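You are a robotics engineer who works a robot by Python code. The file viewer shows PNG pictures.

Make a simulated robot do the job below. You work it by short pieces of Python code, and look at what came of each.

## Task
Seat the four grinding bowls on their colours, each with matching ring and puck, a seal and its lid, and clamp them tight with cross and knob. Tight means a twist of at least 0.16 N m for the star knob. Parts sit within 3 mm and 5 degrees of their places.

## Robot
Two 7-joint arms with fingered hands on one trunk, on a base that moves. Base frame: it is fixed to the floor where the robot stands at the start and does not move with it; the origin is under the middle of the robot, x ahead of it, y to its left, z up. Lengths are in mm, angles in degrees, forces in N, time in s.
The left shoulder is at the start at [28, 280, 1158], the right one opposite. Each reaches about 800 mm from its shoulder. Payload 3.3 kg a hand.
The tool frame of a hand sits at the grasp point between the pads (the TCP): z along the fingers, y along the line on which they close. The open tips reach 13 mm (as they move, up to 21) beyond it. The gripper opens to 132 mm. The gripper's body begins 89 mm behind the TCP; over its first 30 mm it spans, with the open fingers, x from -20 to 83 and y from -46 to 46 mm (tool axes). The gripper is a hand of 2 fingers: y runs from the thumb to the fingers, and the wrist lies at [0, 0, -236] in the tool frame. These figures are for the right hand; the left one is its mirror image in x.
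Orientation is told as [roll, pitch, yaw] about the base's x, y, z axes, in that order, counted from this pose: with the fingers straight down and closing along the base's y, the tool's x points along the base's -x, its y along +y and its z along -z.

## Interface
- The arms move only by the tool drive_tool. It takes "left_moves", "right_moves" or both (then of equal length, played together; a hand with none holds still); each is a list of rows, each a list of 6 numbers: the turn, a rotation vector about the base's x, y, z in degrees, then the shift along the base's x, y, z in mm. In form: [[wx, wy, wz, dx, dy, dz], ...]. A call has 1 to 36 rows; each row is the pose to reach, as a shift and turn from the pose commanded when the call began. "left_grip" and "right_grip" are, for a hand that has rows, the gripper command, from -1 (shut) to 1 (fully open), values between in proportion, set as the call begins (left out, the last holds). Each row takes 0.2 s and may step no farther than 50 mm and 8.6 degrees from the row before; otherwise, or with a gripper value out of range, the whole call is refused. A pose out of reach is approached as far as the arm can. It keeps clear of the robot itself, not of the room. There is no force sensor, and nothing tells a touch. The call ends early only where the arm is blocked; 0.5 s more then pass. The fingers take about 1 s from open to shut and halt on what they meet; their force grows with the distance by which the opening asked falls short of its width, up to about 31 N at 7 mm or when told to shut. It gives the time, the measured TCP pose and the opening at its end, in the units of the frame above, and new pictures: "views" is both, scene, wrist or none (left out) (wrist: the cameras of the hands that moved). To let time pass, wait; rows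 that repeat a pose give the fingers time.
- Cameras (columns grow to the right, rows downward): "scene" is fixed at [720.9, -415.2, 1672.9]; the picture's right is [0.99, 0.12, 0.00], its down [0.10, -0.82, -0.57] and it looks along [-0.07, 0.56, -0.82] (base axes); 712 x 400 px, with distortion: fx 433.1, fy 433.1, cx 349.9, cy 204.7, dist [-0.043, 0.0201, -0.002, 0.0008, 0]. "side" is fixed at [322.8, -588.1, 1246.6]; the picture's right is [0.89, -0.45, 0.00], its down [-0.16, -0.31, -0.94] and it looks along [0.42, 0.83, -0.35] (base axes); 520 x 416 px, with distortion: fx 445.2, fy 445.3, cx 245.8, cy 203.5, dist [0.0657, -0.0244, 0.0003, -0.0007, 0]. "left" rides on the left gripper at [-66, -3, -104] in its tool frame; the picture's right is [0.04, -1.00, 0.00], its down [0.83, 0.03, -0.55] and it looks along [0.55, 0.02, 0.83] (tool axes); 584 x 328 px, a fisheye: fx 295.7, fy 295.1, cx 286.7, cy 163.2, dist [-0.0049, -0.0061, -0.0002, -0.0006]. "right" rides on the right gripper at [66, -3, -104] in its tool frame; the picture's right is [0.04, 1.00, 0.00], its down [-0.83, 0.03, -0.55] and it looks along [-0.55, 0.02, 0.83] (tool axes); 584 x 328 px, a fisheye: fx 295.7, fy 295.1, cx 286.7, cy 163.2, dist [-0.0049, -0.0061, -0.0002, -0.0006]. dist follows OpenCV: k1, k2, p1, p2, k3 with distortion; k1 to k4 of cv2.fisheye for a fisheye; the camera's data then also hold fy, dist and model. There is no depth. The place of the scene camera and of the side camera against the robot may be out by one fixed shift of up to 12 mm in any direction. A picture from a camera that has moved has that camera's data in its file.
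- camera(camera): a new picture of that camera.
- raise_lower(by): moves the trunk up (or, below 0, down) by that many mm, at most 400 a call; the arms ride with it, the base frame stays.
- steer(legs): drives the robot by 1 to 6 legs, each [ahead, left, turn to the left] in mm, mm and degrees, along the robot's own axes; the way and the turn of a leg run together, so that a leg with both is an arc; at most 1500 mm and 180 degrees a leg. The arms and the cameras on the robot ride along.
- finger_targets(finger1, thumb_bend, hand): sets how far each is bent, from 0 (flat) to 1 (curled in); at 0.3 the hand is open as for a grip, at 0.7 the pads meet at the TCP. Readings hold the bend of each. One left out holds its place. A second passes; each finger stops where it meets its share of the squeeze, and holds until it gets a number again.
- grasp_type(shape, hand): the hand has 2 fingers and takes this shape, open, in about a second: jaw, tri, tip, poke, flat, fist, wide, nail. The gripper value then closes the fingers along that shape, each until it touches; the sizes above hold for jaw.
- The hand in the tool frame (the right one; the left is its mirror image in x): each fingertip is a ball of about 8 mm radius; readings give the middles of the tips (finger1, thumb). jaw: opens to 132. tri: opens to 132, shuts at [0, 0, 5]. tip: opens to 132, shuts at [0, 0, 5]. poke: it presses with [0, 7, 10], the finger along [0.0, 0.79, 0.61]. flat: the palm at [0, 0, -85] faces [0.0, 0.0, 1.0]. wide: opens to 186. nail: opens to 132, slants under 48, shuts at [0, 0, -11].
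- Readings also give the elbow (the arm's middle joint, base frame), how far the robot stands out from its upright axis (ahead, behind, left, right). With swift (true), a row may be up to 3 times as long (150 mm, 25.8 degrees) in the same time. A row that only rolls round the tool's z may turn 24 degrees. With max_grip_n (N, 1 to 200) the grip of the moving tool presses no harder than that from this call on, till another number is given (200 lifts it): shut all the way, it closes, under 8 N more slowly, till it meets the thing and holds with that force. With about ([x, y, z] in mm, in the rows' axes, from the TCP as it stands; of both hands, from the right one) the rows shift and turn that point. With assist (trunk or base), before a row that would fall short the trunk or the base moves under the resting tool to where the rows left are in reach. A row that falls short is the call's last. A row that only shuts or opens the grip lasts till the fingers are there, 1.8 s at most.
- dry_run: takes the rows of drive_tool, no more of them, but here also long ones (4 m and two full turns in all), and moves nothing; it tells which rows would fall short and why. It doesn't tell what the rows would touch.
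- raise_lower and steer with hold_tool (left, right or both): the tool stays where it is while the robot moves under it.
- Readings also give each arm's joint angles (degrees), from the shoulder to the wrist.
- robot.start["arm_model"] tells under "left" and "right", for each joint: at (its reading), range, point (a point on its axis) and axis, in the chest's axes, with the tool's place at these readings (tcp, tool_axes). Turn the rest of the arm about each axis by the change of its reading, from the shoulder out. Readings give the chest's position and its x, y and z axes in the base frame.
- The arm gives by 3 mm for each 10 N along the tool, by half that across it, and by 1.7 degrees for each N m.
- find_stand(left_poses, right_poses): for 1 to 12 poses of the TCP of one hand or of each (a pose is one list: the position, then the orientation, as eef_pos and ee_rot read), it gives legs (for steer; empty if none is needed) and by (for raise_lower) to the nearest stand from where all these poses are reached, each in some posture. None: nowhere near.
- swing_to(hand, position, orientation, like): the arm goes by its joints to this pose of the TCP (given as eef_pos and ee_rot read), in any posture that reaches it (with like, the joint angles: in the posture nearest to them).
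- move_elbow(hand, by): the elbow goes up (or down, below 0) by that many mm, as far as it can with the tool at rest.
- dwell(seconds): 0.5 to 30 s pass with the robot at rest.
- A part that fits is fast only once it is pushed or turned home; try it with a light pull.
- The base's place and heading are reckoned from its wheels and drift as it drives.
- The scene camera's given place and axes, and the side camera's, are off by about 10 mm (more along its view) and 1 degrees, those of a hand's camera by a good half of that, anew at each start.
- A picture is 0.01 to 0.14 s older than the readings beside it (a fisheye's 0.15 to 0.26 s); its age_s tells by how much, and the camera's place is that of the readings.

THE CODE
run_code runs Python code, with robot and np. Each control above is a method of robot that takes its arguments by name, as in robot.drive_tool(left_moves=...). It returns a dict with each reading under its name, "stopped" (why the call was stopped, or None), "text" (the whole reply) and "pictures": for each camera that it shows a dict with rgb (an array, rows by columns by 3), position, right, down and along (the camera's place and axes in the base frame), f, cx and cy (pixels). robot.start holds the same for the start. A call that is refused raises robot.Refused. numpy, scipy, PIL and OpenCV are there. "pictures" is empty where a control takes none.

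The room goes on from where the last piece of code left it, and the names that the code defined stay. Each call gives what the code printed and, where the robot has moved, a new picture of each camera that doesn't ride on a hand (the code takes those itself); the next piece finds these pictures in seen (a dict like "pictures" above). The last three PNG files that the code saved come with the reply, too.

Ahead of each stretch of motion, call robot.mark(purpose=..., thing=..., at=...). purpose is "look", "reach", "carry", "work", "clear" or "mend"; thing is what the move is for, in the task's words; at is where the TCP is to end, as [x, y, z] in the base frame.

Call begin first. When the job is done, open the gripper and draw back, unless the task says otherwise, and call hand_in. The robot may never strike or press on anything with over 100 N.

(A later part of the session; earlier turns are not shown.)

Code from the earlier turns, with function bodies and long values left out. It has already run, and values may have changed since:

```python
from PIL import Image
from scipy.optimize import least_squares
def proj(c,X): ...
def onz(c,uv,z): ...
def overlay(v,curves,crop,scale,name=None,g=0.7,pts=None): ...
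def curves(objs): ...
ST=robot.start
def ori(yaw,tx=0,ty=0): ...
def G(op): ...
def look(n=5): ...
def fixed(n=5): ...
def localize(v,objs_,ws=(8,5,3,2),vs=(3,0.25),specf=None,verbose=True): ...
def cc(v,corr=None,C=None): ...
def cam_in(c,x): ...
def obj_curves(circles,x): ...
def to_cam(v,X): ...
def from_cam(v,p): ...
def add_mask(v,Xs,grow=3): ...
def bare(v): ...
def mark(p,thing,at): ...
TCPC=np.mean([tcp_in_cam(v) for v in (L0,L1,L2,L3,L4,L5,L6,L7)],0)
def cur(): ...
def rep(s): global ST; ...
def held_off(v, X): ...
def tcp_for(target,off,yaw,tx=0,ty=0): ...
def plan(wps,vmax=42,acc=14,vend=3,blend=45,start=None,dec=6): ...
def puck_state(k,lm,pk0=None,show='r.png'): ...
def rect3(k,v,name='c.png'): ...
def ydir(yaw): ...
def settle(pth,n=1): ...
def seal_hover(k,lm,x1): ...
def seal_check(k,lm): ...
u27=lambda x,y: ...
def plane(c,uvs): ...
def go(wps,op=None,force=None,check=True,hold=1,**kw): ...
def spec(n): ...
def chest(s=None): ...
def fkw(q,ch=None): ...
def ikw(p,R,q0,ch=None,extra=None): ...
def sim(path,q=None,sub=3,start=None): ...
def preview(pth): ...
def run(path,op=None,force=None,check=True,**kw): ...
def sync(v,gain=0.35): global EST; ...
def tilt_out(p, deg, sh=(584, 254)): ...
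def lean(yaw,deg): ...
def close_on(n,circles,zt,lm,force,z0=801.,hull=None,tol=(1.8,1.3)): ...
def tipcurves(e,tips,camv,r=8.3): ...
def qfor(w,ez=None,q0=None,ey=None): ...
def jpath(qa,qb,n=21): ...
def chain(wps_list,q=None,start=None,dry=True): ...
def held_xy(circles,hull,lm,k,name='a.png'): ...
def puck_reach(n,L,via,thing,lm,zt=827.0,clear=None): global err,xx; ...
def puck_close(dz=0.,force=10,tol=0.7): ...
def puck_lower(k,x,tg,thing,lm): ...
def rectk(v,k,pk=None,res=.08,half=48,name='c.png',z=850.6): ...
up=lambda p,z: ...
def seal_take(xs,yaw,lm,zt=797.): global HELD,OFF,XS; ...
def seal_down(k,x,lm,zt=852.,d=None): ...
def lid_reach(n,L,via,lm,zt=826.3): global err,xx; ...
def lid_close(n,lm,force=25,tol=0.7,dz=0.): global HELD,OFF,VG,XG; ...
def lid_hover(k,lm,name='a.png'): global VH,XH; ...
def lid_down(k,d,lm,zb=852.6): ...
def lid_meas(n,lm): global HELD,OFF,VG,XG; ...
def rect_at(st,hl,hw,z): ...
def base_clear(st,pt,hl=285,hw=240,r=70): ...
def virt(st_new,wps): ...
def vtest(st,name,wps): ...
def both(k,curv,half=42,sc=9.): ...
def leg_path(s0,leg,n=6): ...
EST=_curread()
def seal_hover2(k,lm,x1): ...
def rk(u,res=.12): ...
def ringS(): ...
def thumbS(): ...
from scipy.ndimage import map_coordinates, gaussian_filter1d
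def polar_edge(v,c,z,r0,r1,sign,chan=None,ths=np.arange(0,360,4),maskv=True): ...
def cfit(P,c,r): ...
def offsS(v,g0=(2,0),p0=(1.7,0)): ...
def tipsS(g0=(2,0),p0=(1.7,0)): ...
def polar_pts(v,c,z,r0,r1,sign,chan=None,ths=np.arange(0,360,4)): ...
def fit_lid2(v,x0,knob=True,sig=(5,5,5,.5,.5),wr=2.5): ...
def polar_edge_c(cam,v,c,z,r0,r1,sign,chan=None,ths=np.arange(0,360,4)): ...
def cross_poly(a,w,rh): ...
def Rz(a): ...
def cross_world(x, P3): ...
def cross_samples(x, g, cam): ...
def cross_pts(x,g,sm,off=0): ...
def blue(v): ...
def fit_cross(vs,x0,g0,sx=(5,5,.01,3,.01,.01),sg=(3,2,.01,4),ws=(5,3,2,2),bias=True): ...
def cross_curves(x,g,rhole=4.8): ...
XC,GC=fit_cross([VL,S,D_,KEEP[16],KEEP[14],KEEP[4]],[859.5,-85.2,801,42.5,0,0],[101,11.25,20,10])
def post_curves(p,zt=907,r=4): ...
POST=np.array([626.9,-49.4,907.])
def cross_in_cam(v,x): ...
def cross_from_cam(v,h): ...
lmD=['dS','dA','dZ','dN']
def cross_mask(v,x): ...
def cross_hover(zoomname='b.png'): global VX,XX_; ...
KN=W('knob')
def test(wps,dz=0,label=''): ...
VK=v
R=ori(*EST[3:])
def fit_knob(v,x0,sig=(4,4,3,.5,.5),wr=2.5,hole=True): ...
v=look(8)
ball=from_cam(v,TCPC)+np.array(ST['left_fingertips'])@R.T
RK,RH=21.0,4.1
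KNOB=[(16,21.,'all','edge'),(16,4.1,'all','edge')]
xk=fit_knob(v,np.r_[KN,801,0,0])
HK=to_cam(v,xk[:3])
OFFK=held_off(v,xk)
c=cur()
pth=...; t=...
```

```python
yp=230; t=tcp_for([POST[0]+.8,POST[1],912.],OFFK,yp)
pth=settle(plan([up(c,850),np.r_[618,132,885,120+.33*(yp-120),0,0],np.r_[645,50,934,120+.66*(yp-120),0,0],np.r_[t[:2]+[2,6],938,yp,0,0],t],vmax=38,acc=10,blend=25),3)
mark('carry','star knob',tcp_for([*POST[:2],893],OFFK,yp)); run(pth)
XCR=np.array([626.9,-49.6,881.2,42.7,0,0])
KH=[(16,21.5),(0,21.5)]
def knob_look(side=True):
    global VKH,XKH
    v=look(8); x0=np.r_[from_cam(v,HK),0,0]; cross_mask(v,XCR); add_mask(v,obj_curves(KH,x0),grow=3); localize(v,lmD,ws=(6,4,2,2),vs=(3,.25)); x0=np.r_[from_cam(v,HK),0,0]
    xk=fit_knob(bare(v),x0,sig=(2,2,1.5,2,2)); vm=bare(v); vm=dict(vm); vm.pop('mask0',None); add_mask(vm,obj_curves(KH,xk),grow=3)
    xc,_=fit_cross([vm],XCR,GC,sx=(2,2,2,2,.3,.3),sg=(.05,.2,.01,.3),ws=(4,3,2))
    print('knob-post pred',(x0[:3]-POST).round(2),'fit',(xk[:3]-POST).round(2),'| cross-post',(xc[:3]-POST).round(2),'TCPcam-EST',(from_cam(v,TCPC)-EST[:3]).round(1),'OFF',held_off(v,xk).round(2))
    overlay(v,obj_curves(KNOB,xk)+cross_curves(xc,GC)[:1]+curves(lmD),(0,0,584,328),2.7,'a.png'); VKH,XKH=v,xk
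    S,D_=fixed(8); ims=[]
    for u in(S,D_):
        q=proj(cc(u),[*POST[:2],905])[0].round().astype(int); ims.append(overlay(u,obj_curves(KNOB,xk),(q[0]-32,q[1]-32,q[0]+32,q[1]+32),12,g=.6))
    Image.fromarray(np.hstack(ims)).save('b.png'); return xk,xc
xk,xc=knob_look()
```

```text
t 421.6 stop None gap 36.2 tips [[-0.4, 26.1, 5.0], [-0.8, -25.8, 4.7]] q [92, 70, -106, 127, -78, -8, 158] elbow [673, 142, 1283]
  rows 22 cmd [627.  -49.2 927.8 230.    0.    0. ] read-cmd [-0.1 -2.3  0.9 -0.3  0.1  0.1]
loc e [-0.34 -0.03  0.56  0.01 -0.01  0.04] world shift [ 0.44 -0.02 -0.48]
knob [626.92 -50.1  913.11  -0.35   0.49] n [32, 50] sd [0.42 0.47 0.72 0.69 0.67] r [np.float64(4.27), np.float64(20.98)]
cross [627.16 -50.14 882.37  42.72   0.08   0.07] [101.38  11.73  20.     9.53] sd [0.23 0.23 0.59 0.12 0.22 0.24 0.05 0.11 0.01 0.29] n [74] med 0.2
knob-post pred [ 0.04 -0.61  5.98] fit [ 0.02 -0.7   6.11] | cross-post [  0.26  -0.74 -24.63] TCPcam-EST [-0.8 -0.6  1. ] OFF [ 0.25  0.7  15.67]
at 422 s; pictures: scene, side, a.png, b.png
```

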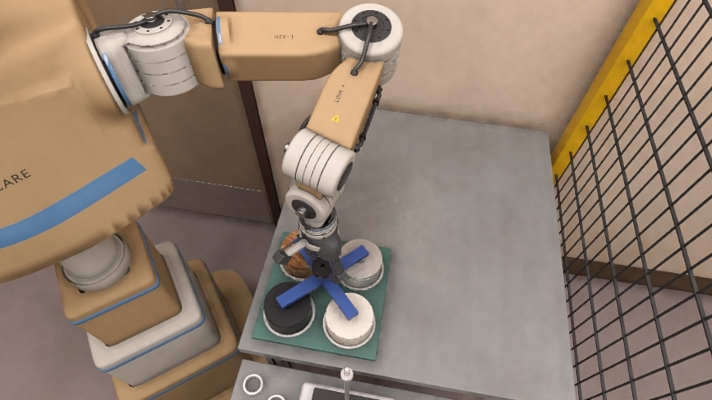

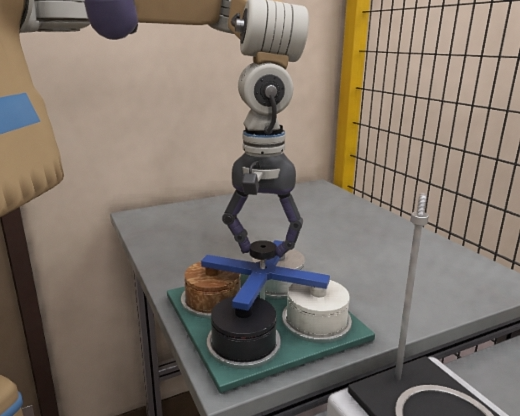

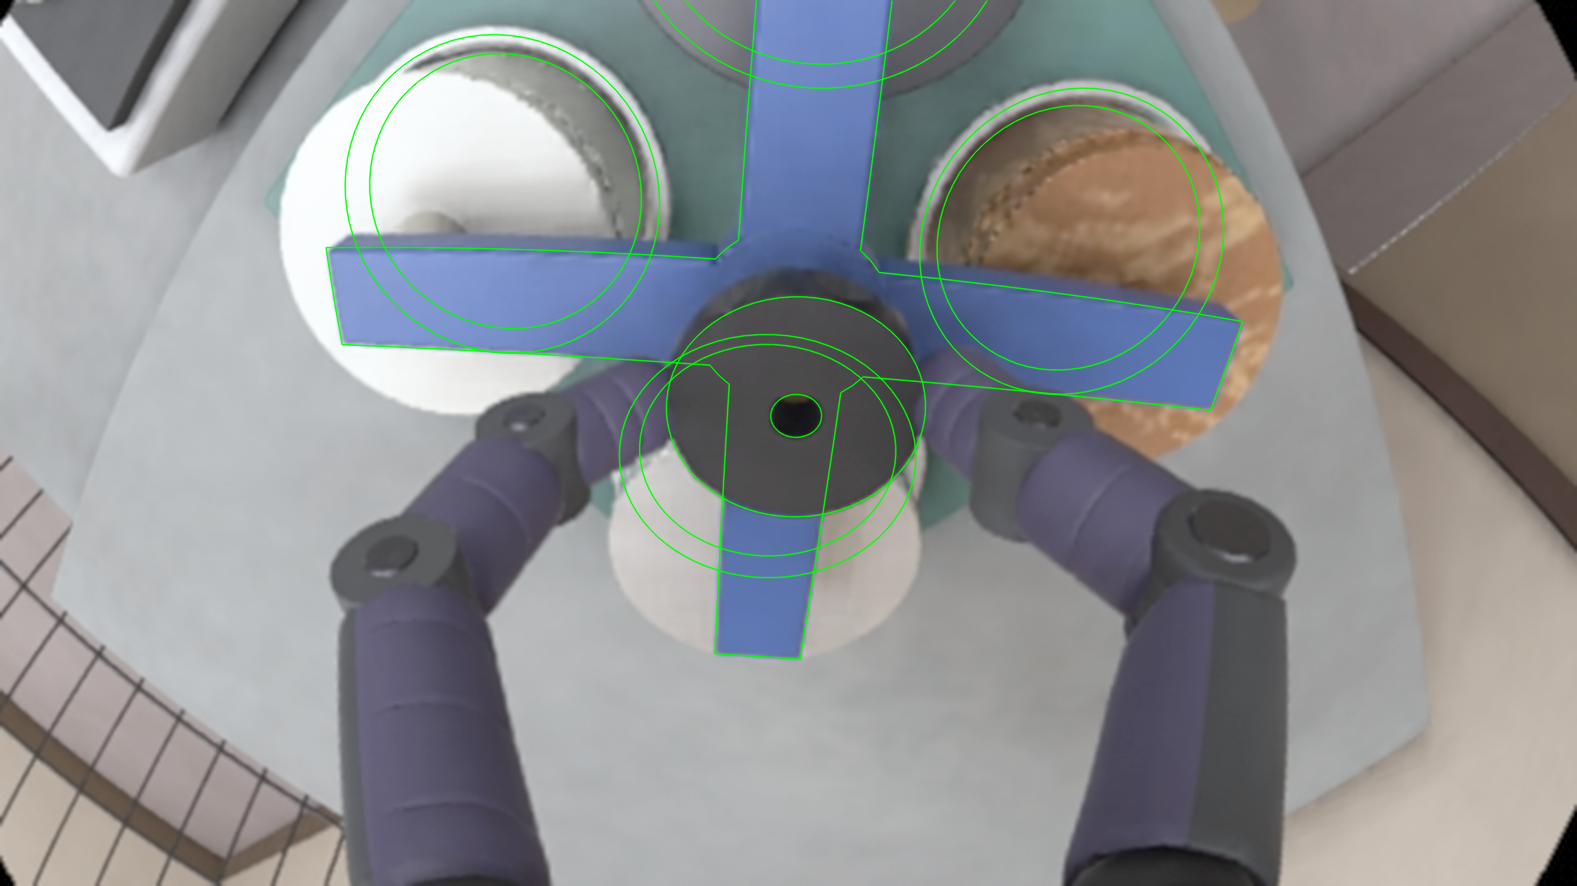

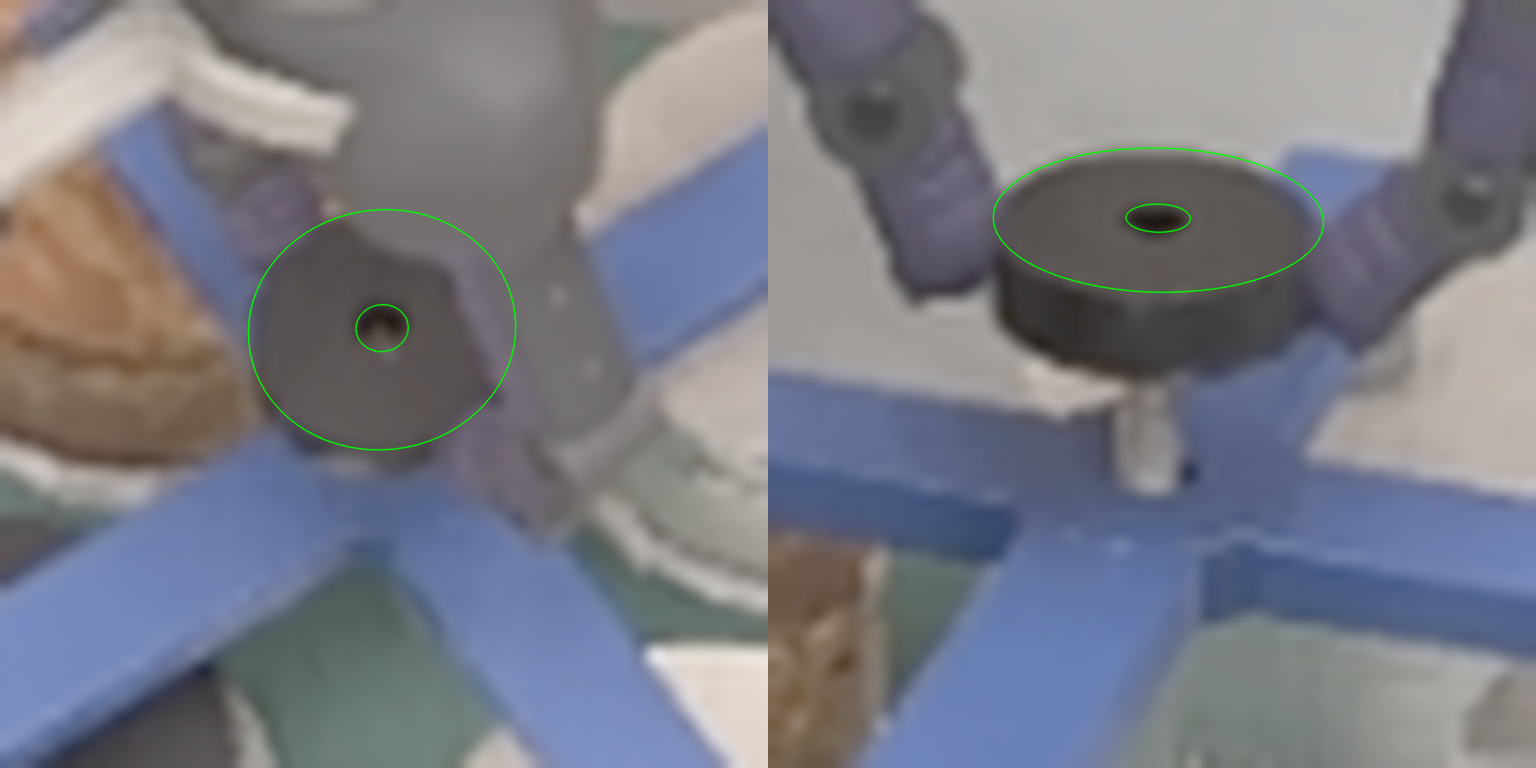

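```python
c=cur(); t=c+np.r_[-0.2,0.6,-9.5,0,0,0]
go([up(t,c[2]-3),t],vmax=3.5,acc=3,blend=1,hold=2,check=False)
xk,xc=knob_look()
```

```text
t 422.7 stop None gap 36.5 tips [[-0.4, 26.1, 5.0], [-0.1, -26.7, 3.5]] q [90, 70, -107, 126, -76, -10, 158] elbow [672, 142, 1276]
  rows 5 cmd [626.8 -48.6 918.3 230.    0.    0. ] read-cmd [-1.9 -1.2  0.6 -0.3  0.2  0.1]
loc e [ 0.66 -0.07 -0.56  0.   -0.01 -0.04] world shift [-0.74  0.17  0.43]
knob [626.33 -49.15 903.18  -0.11   0.31] n [36, 52] sd [0.38 0.46 0.68 0.68 0.64] r [np.float64(4.18), np.float64(20.97)]
cross [626.96 -50.04 882.3   42.75   0.05   0.02] [101.38  11.72  20.     9.54] sd [0.21 0.21 0.52 0.11 0.21 0.22 0.05 0.1  0.01 0.28] n [76] med 0.15
knob-post pred [-0.61  0.32 -4.  ] fit [-0.57  0.25 -3.82] | cross-post [  0.06  -0.64 -24.7 ] TCPcam-EST [-1.2 -0.3  0.5] OFF [ 0.33  0.74 15.62]
at 423 s; pictures: scene, side, a.png, b.png
```

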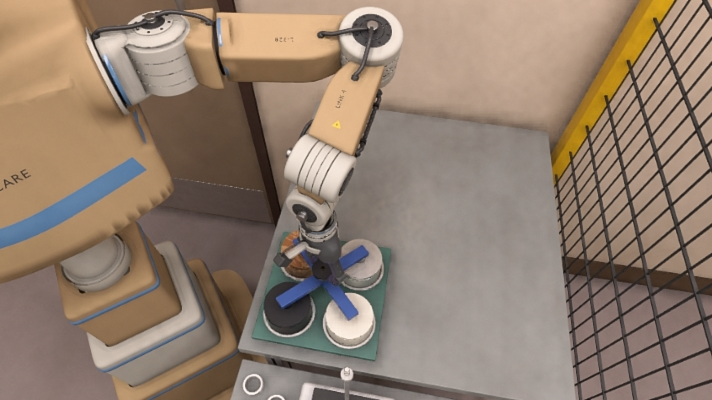

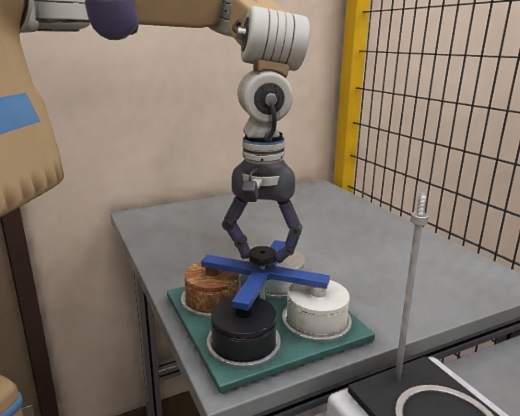

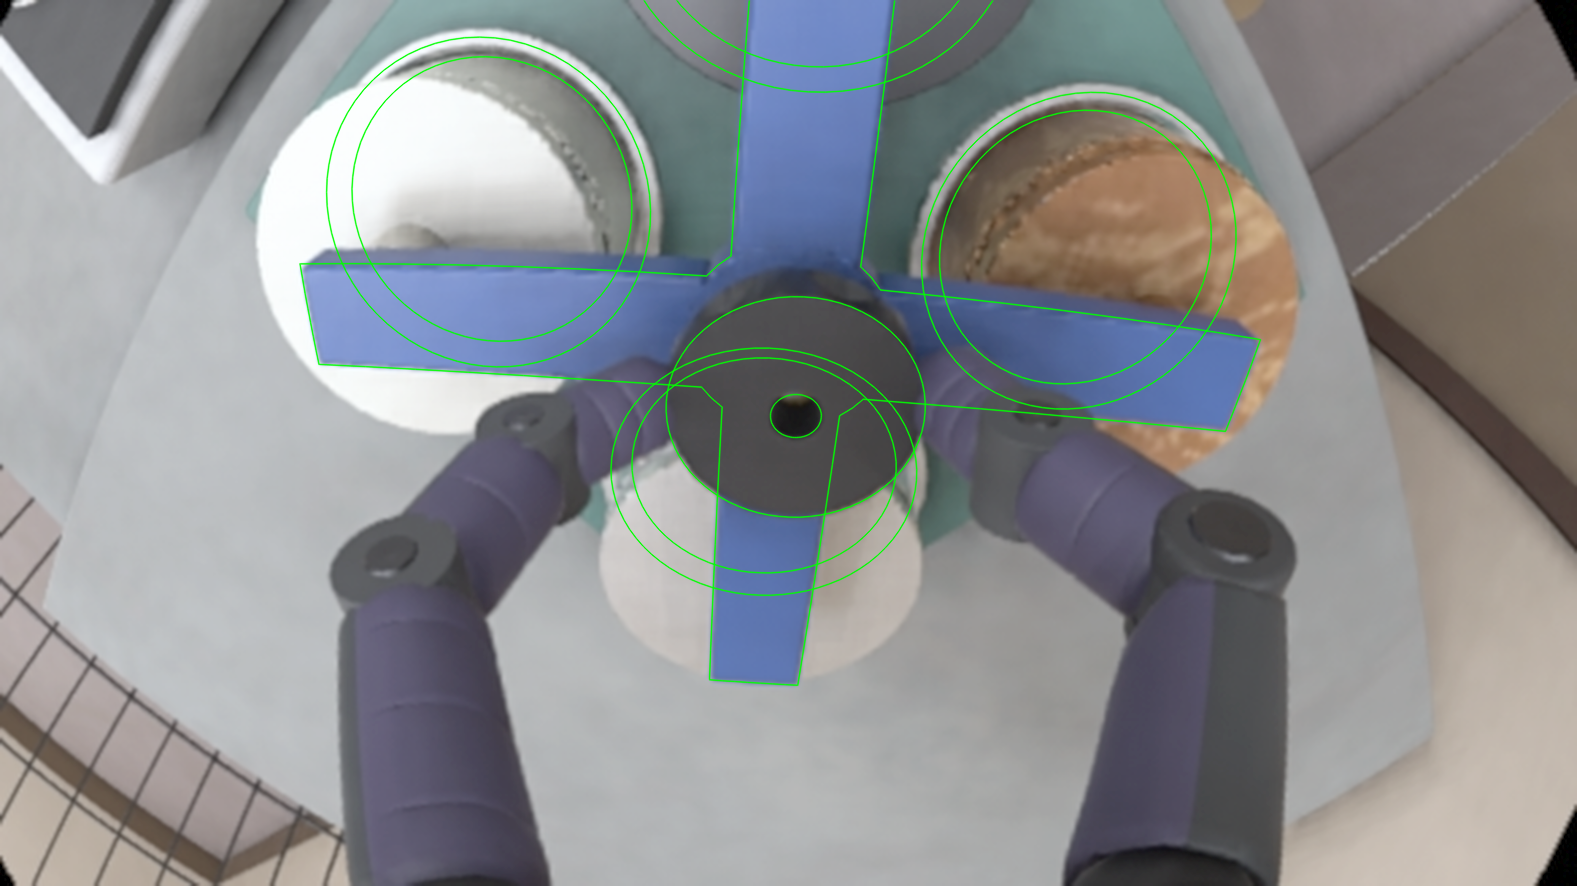

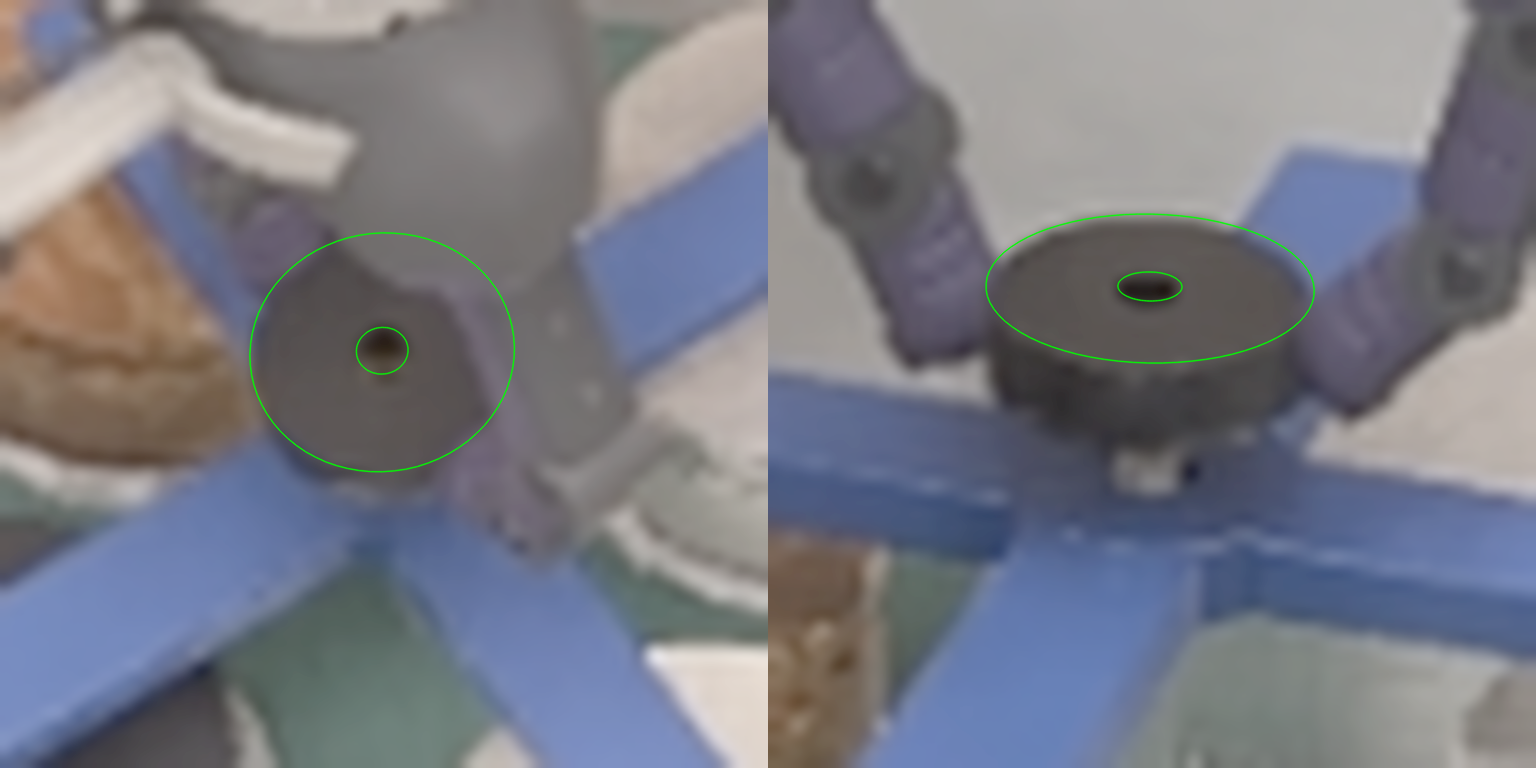

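```python
c=cur(); t=c+np.r_[0.3,-0.1,-5.5,0,0,0]
go([t],vmax=3,acc=3,hold=2,check=False)
xk,xc=knob_look()
```

```text
t 423.6 stop None gap 36.5 tips [[-0.2, 27.2, 4.6], [-0.1, -26.7, 3.5]] q [90, 69, -107, 126, -76, -11, 157] elbow [676, 144, 1276]
  rows 4 cmd [627.1 -48.7 912.8 230.    0.    0. ] read-cmd [-1.4 -1.5  1.2 -0.3  0.1 -0.1]
loc e [ 0.56  0.68 -0.49  0.02  0.02 -0.08] world shift [-0.22  0.6   0.79]
knob [627.26 -49.19 899.21  -0.47   0.17] n [30, 56] sd [0.38 0.43 0.65 0.64 0.62] r [np.float64(4.22), np.float64(20.98)]
cross [627.16 -50.08 882.17  42.73   0.1    0.06] [101.38  11.71  20.     9.52] sd [0.22 0.22 0.55 0.11 0.2  0.23 0.05 0.1  0.01 0.28] n [77] med 0.16
knob-post pred [-0.01  0.32 -8.26] fit [ 0.36  0.21 -7.79] | cross-post [  0.26  -0.68 -24.83] TCPcam-EST [-0.9 -0.2  1.7] OFF [ 0.53  1.02 15.33]
at 424 s; pictures: scene, side, a.png, b.png
```

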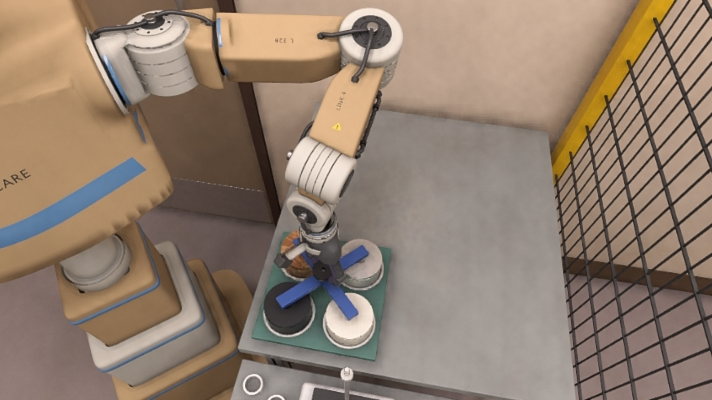

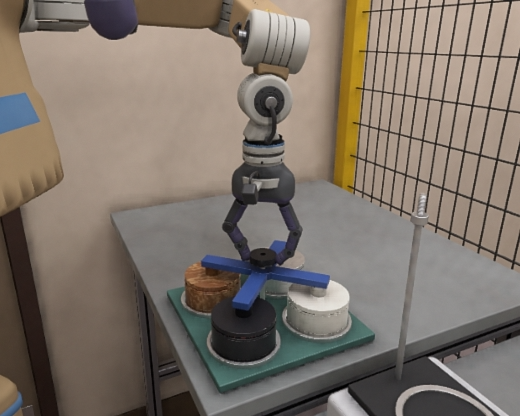

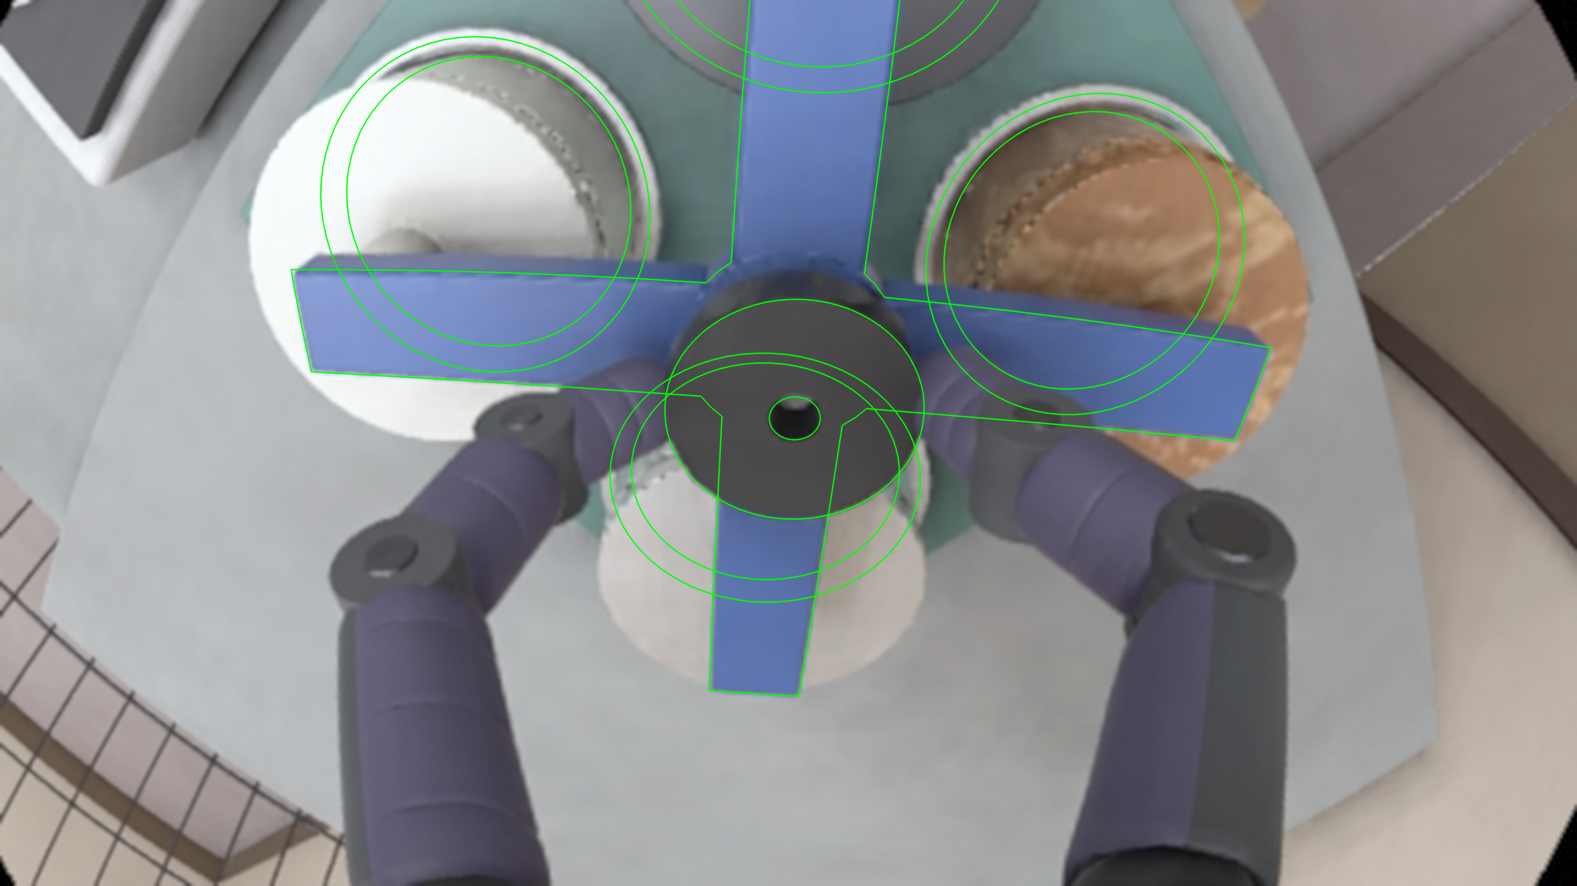

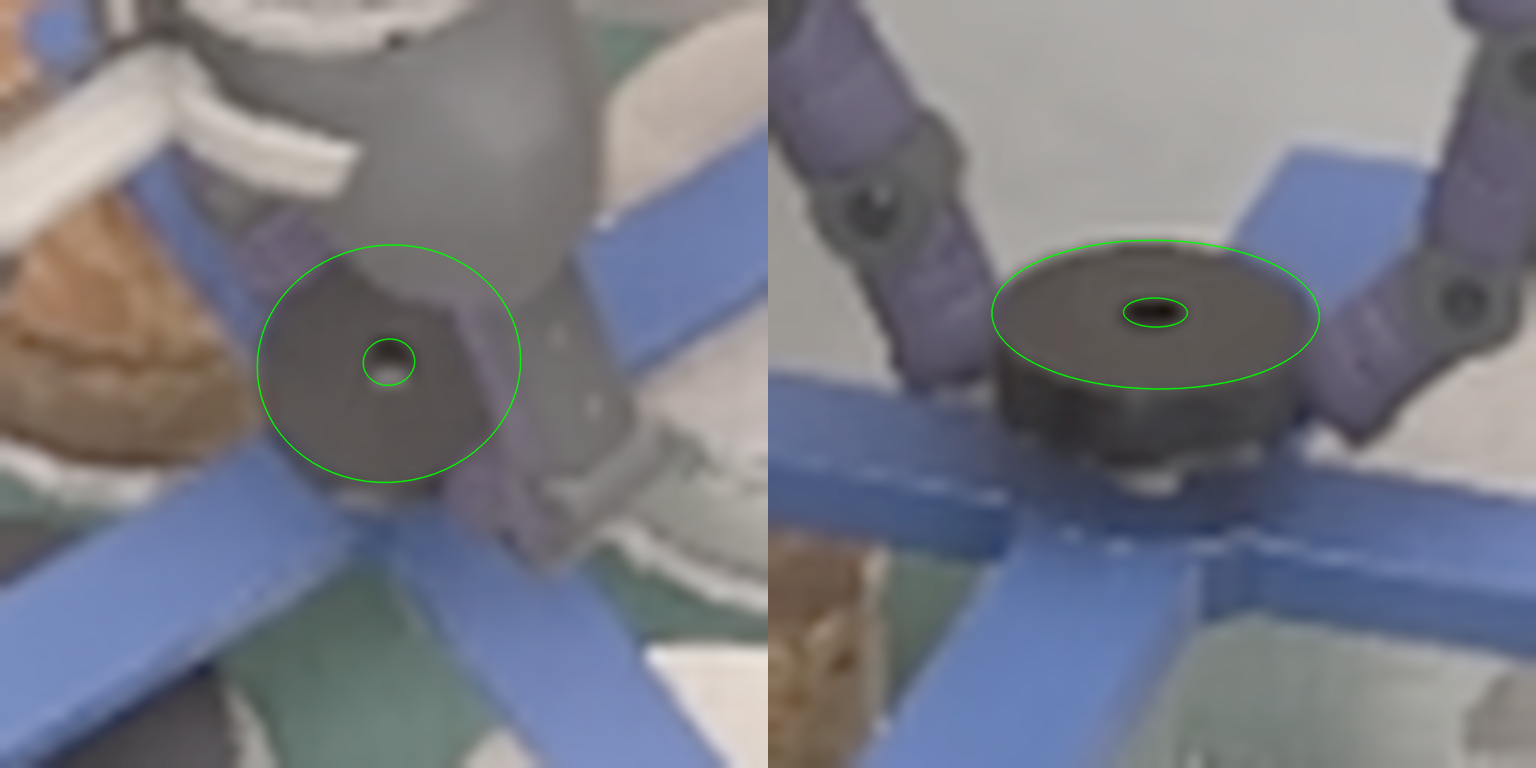

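```python
def turn_path(dyaw,dz,off,vmax=16,acc=6,start=None,v0=3,v1=3):
    c=cur() if start is None else np.array(start,float); A=c[:3]+ori(*c[3:])@off; L=abs(dyaw)
    ss=np.linspace(0,L,400); vv=np.minimum(vmax,np.minimum(np.sqrt(v0**2+2*acc*ss),np.sqrt(v1**2+2*acc*(L-ss)))); T=np.r_[0,np.cumsum(np.diff(ss)/((vv[1:]+vv[:-1])/2))]
    n=int(np.ceil(T[-1])); sk=np.interp(np.arange(1,n+1)/n*T[-1],T,ss); out=[]
    for s in sk:
        y=c[3]+np.sign(dyaw)*s; out.append(np.r_[A+[0,0,dz*s/L]-ori(y,0,0)@off,y,0,0])
    return np.array(out)
OFK=np.array([.4,.85,15.5]); HK=to_cam(VKH,XKH[:3])
pth=settle(turn_path(-160,-1.2,OFK),2); print(len(pth))
mark('work','star knob',pth[-1])
try: run(pth)
except robot.Refused as e: print('refused',e); pth=settle(turn_path(-160,-1.2,OFK,vmax=8.4),2); run(pth)
xk,xc=knob_look()
```

```text
14
t 426.5 stop None gap 36.9 tips [[0.6, 26.0, 4.7], [-0.1, -26.7, 3.5]] q [91, 69, -109, 125, -75, -10, -4] elbow [672, 144, 1280]
  rows 14 cmd [628.9 -48.9 911.6  70.    0.    0. ] read-cmd [-1.9 -2.7  3.4 -0.3  0.1  0.3]
loc e [-0.39 -0.92 -0.91 -0.02 -0.07  0.18] world shift [0.12 1.32 0.26]
knob [626.86 -49.08 899.49   0.45  -0.07] n [34, 52] sd [0.23 0.5  0.62 0.7  0.55] r [np.float64(4.19), np.float64(20.97)]
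cross [626.7  -49.97 882.63  42.66  -0.02   0.04] [101.38  11.8   20.     9.54] sd [0.24 0.27 0.62 0.14 0.25 0.29 0.05 0.12 0.01 0.29] n [52] med 0.09
knob-post pred [-0.54  0.41 -8.23] fit [-0.04  0.32 -7.51] | cross-post [ -0.2   -0.57 -24.37] TCPcam-EST [-1.3 -0.   2.5] OFF [ 0.42  0.65 14.6 ]
at 427 s; pictures: scene, side, a.png, b.png
```

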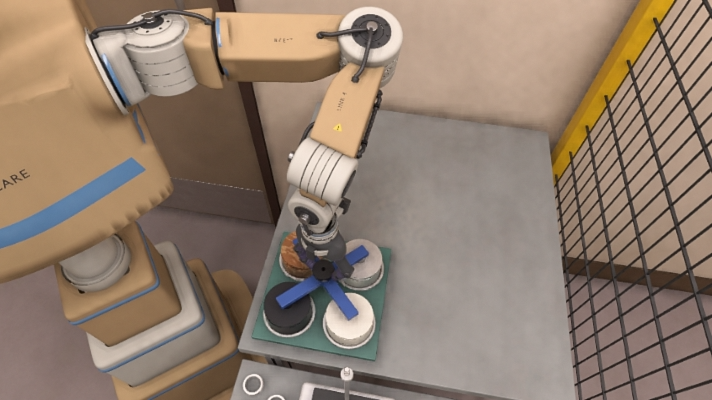

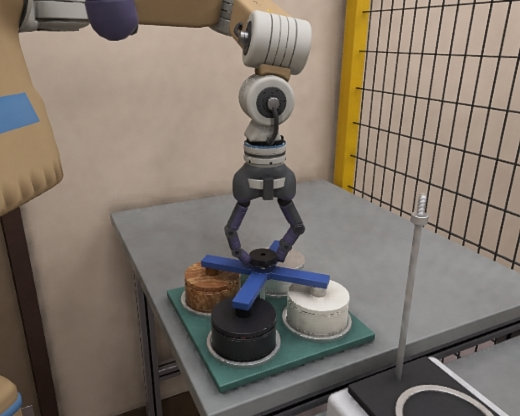

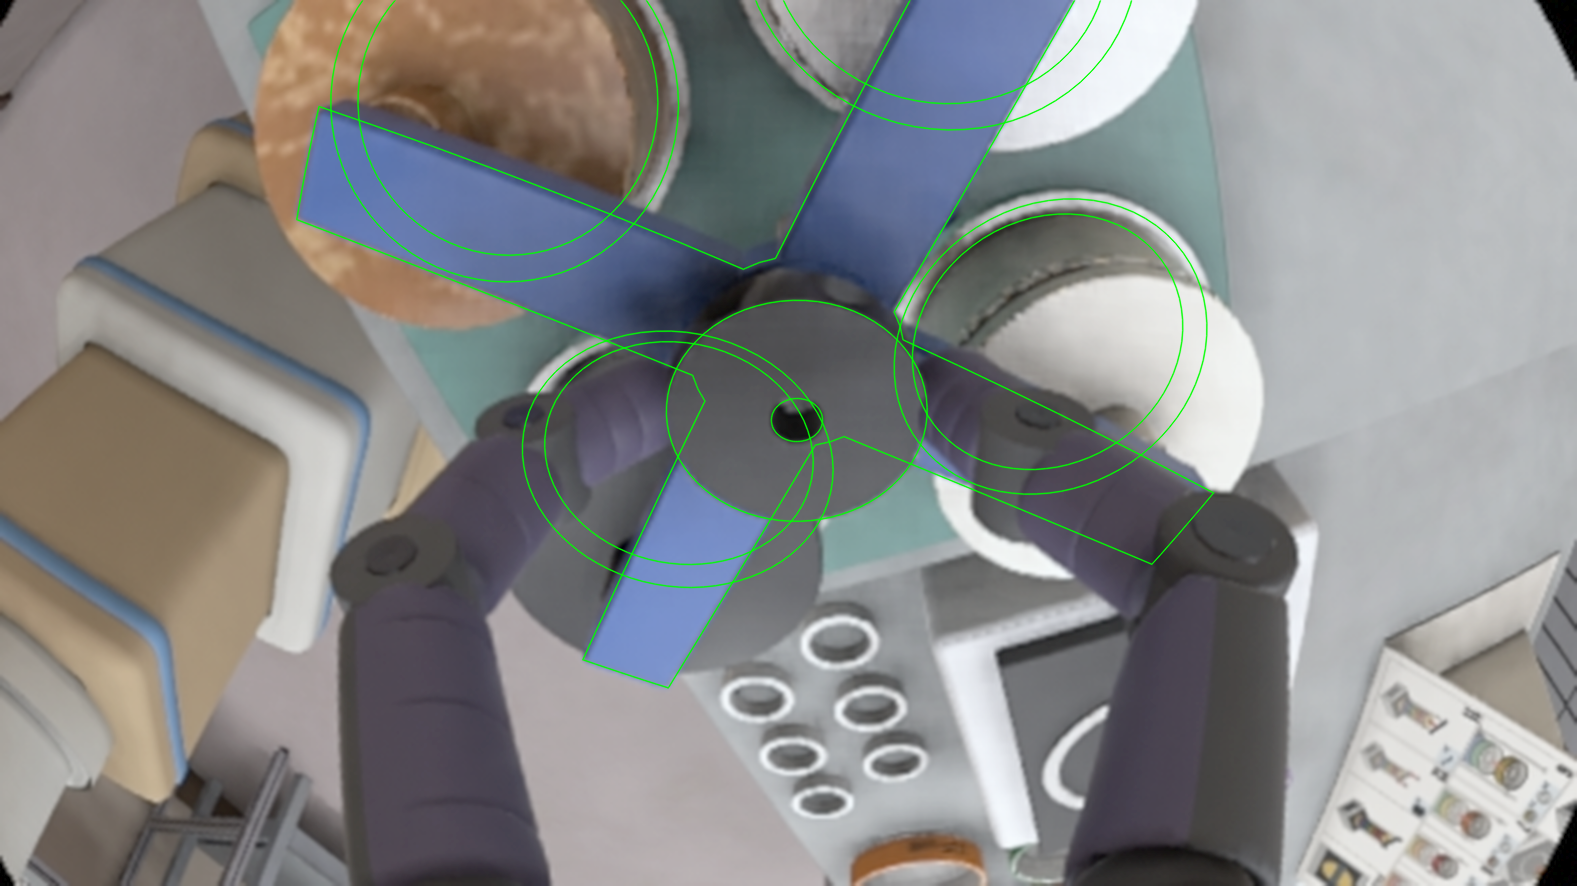

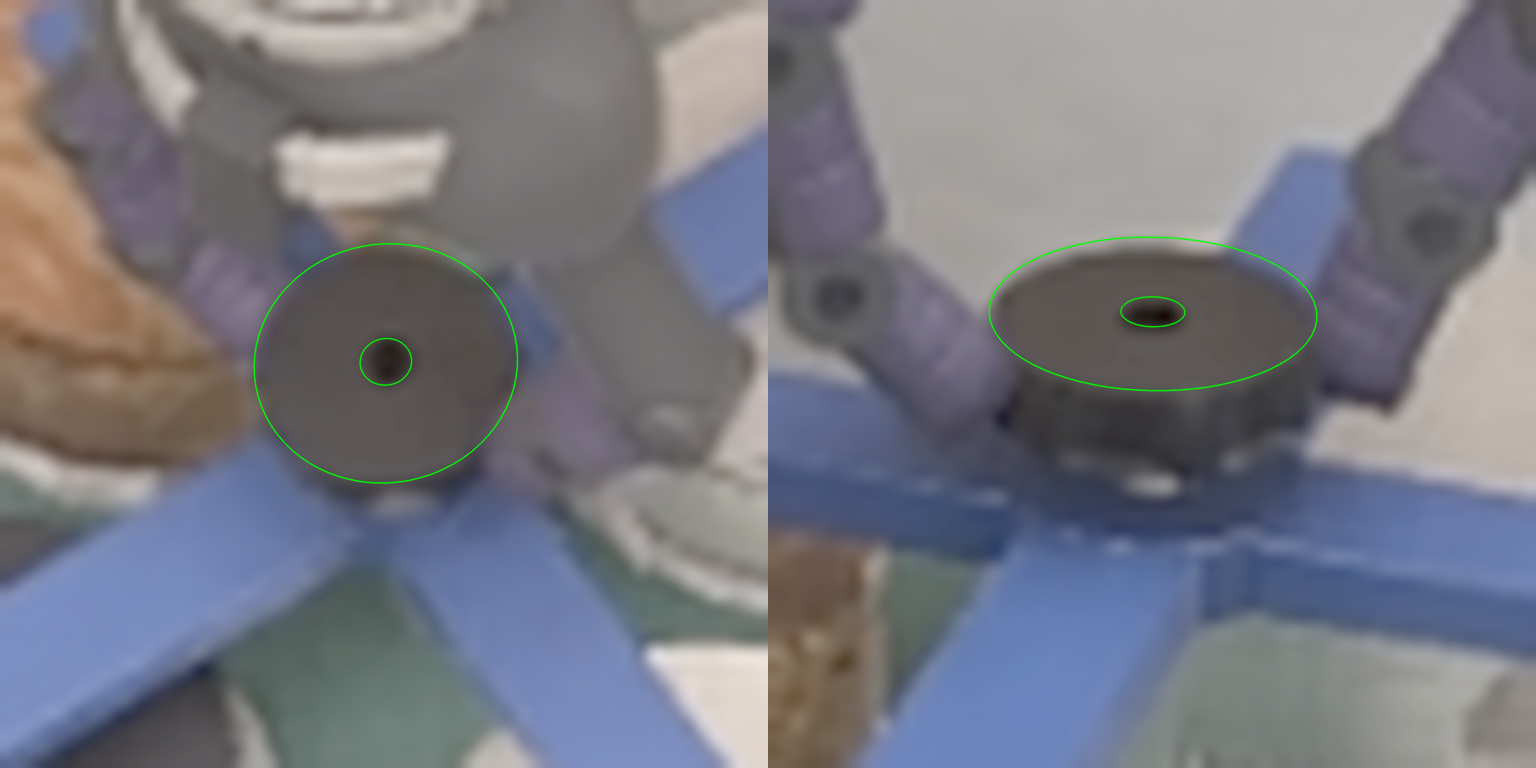

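```python
def knob_side(D=None,guess=None,show=None):
    D=fixed(12)[1] if D is None else D; cam=cc(D); z0=guess or ZK[-1]; q=proj(cam,[*POST[:2],z0])[0]
    g=D['rgb'].astype(float).mean(2); ys,xs=np.mgrid[-2.6:2.61:.1,-5:5.01:.1]; c=q.copy()
    for it in range(4):
        p=map_coordinates(g,[c[1]+ys,c[0]+xs],order=3); m=(xs/5)**2+(ys/2.6)**2<1; bg=np.median(p[m&((xs/5)**2+(ys/2.6)**2>.6)]); w=np.clip(np.abs(bg-p)-2,0,None)*m
        c=c+[(w*xs).sum()/w.sum(),(w*ys).sum()/w.sum()]
    zs=np.linspace(895,925,301); uv=proj(cam,np.c_[np.tile(POST[:2],(301,1)),zs]); z=np.interp(-c[1],-uv[:,1],zs)
    print('side: hole px',c.round(2),'top z',round(z,2)); ZK.append(z); DS.append(D); return z
ZK=[915.]; DS=[]
knob_side()
pth=settle(turn_path(-160,-.4,OFK),2); run(pth)
xk,xc=knob_look(); knob_side();
```

```text
side: hole px [262.6  253.94] top z 914.78
t 429.4 stop None gap 37.3 tips [[0.6, 26.0, 4.7], [-0.1, -26.7, 3.5]] q [94, 68, -113, 126, -73, -11, -163] elbow [675, 138, 1281]
  rows 14 cmd [627.1 -49.4 911.2 -90.    0.    0. ] read-cmd [-0.4 -1.   1.6 -0.2  0.1 -0.2]
loc e [ 0.21  0.99  1.47  0.03 -0.09  0.23] world shift [-0.15  1.65 -0.68]
knob [626.21 -48.84 897.23   0.19  -0.16] n [28, 52] sd [0.16 0.59 0.69 0.76 0.58] r [np.float64(4.19), np.float64(20.98)]
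cross [626.22 -49.95 881.22  42.38   0.02   0.05] [101.38  11.79  20.     9.51] sd [0.37 0.32 0.67 0.23 0.28 0.29 0.05 0.13 0.01 0.29] n [40] med 0.17
knob-post pred [ -0.     0.37 -10.12] fit [-0.69  0.56 -9.77] | cross-post [ -0.68  -0.55 -25.78] TCPcam-EST [-1.4 -0.2  1. ] OFF [ 0.73  0.43 14.97]
side: hole px [262.49 254.29] top z 914.17
at 429 s; pictures: scene, side, a.png, b.png
```

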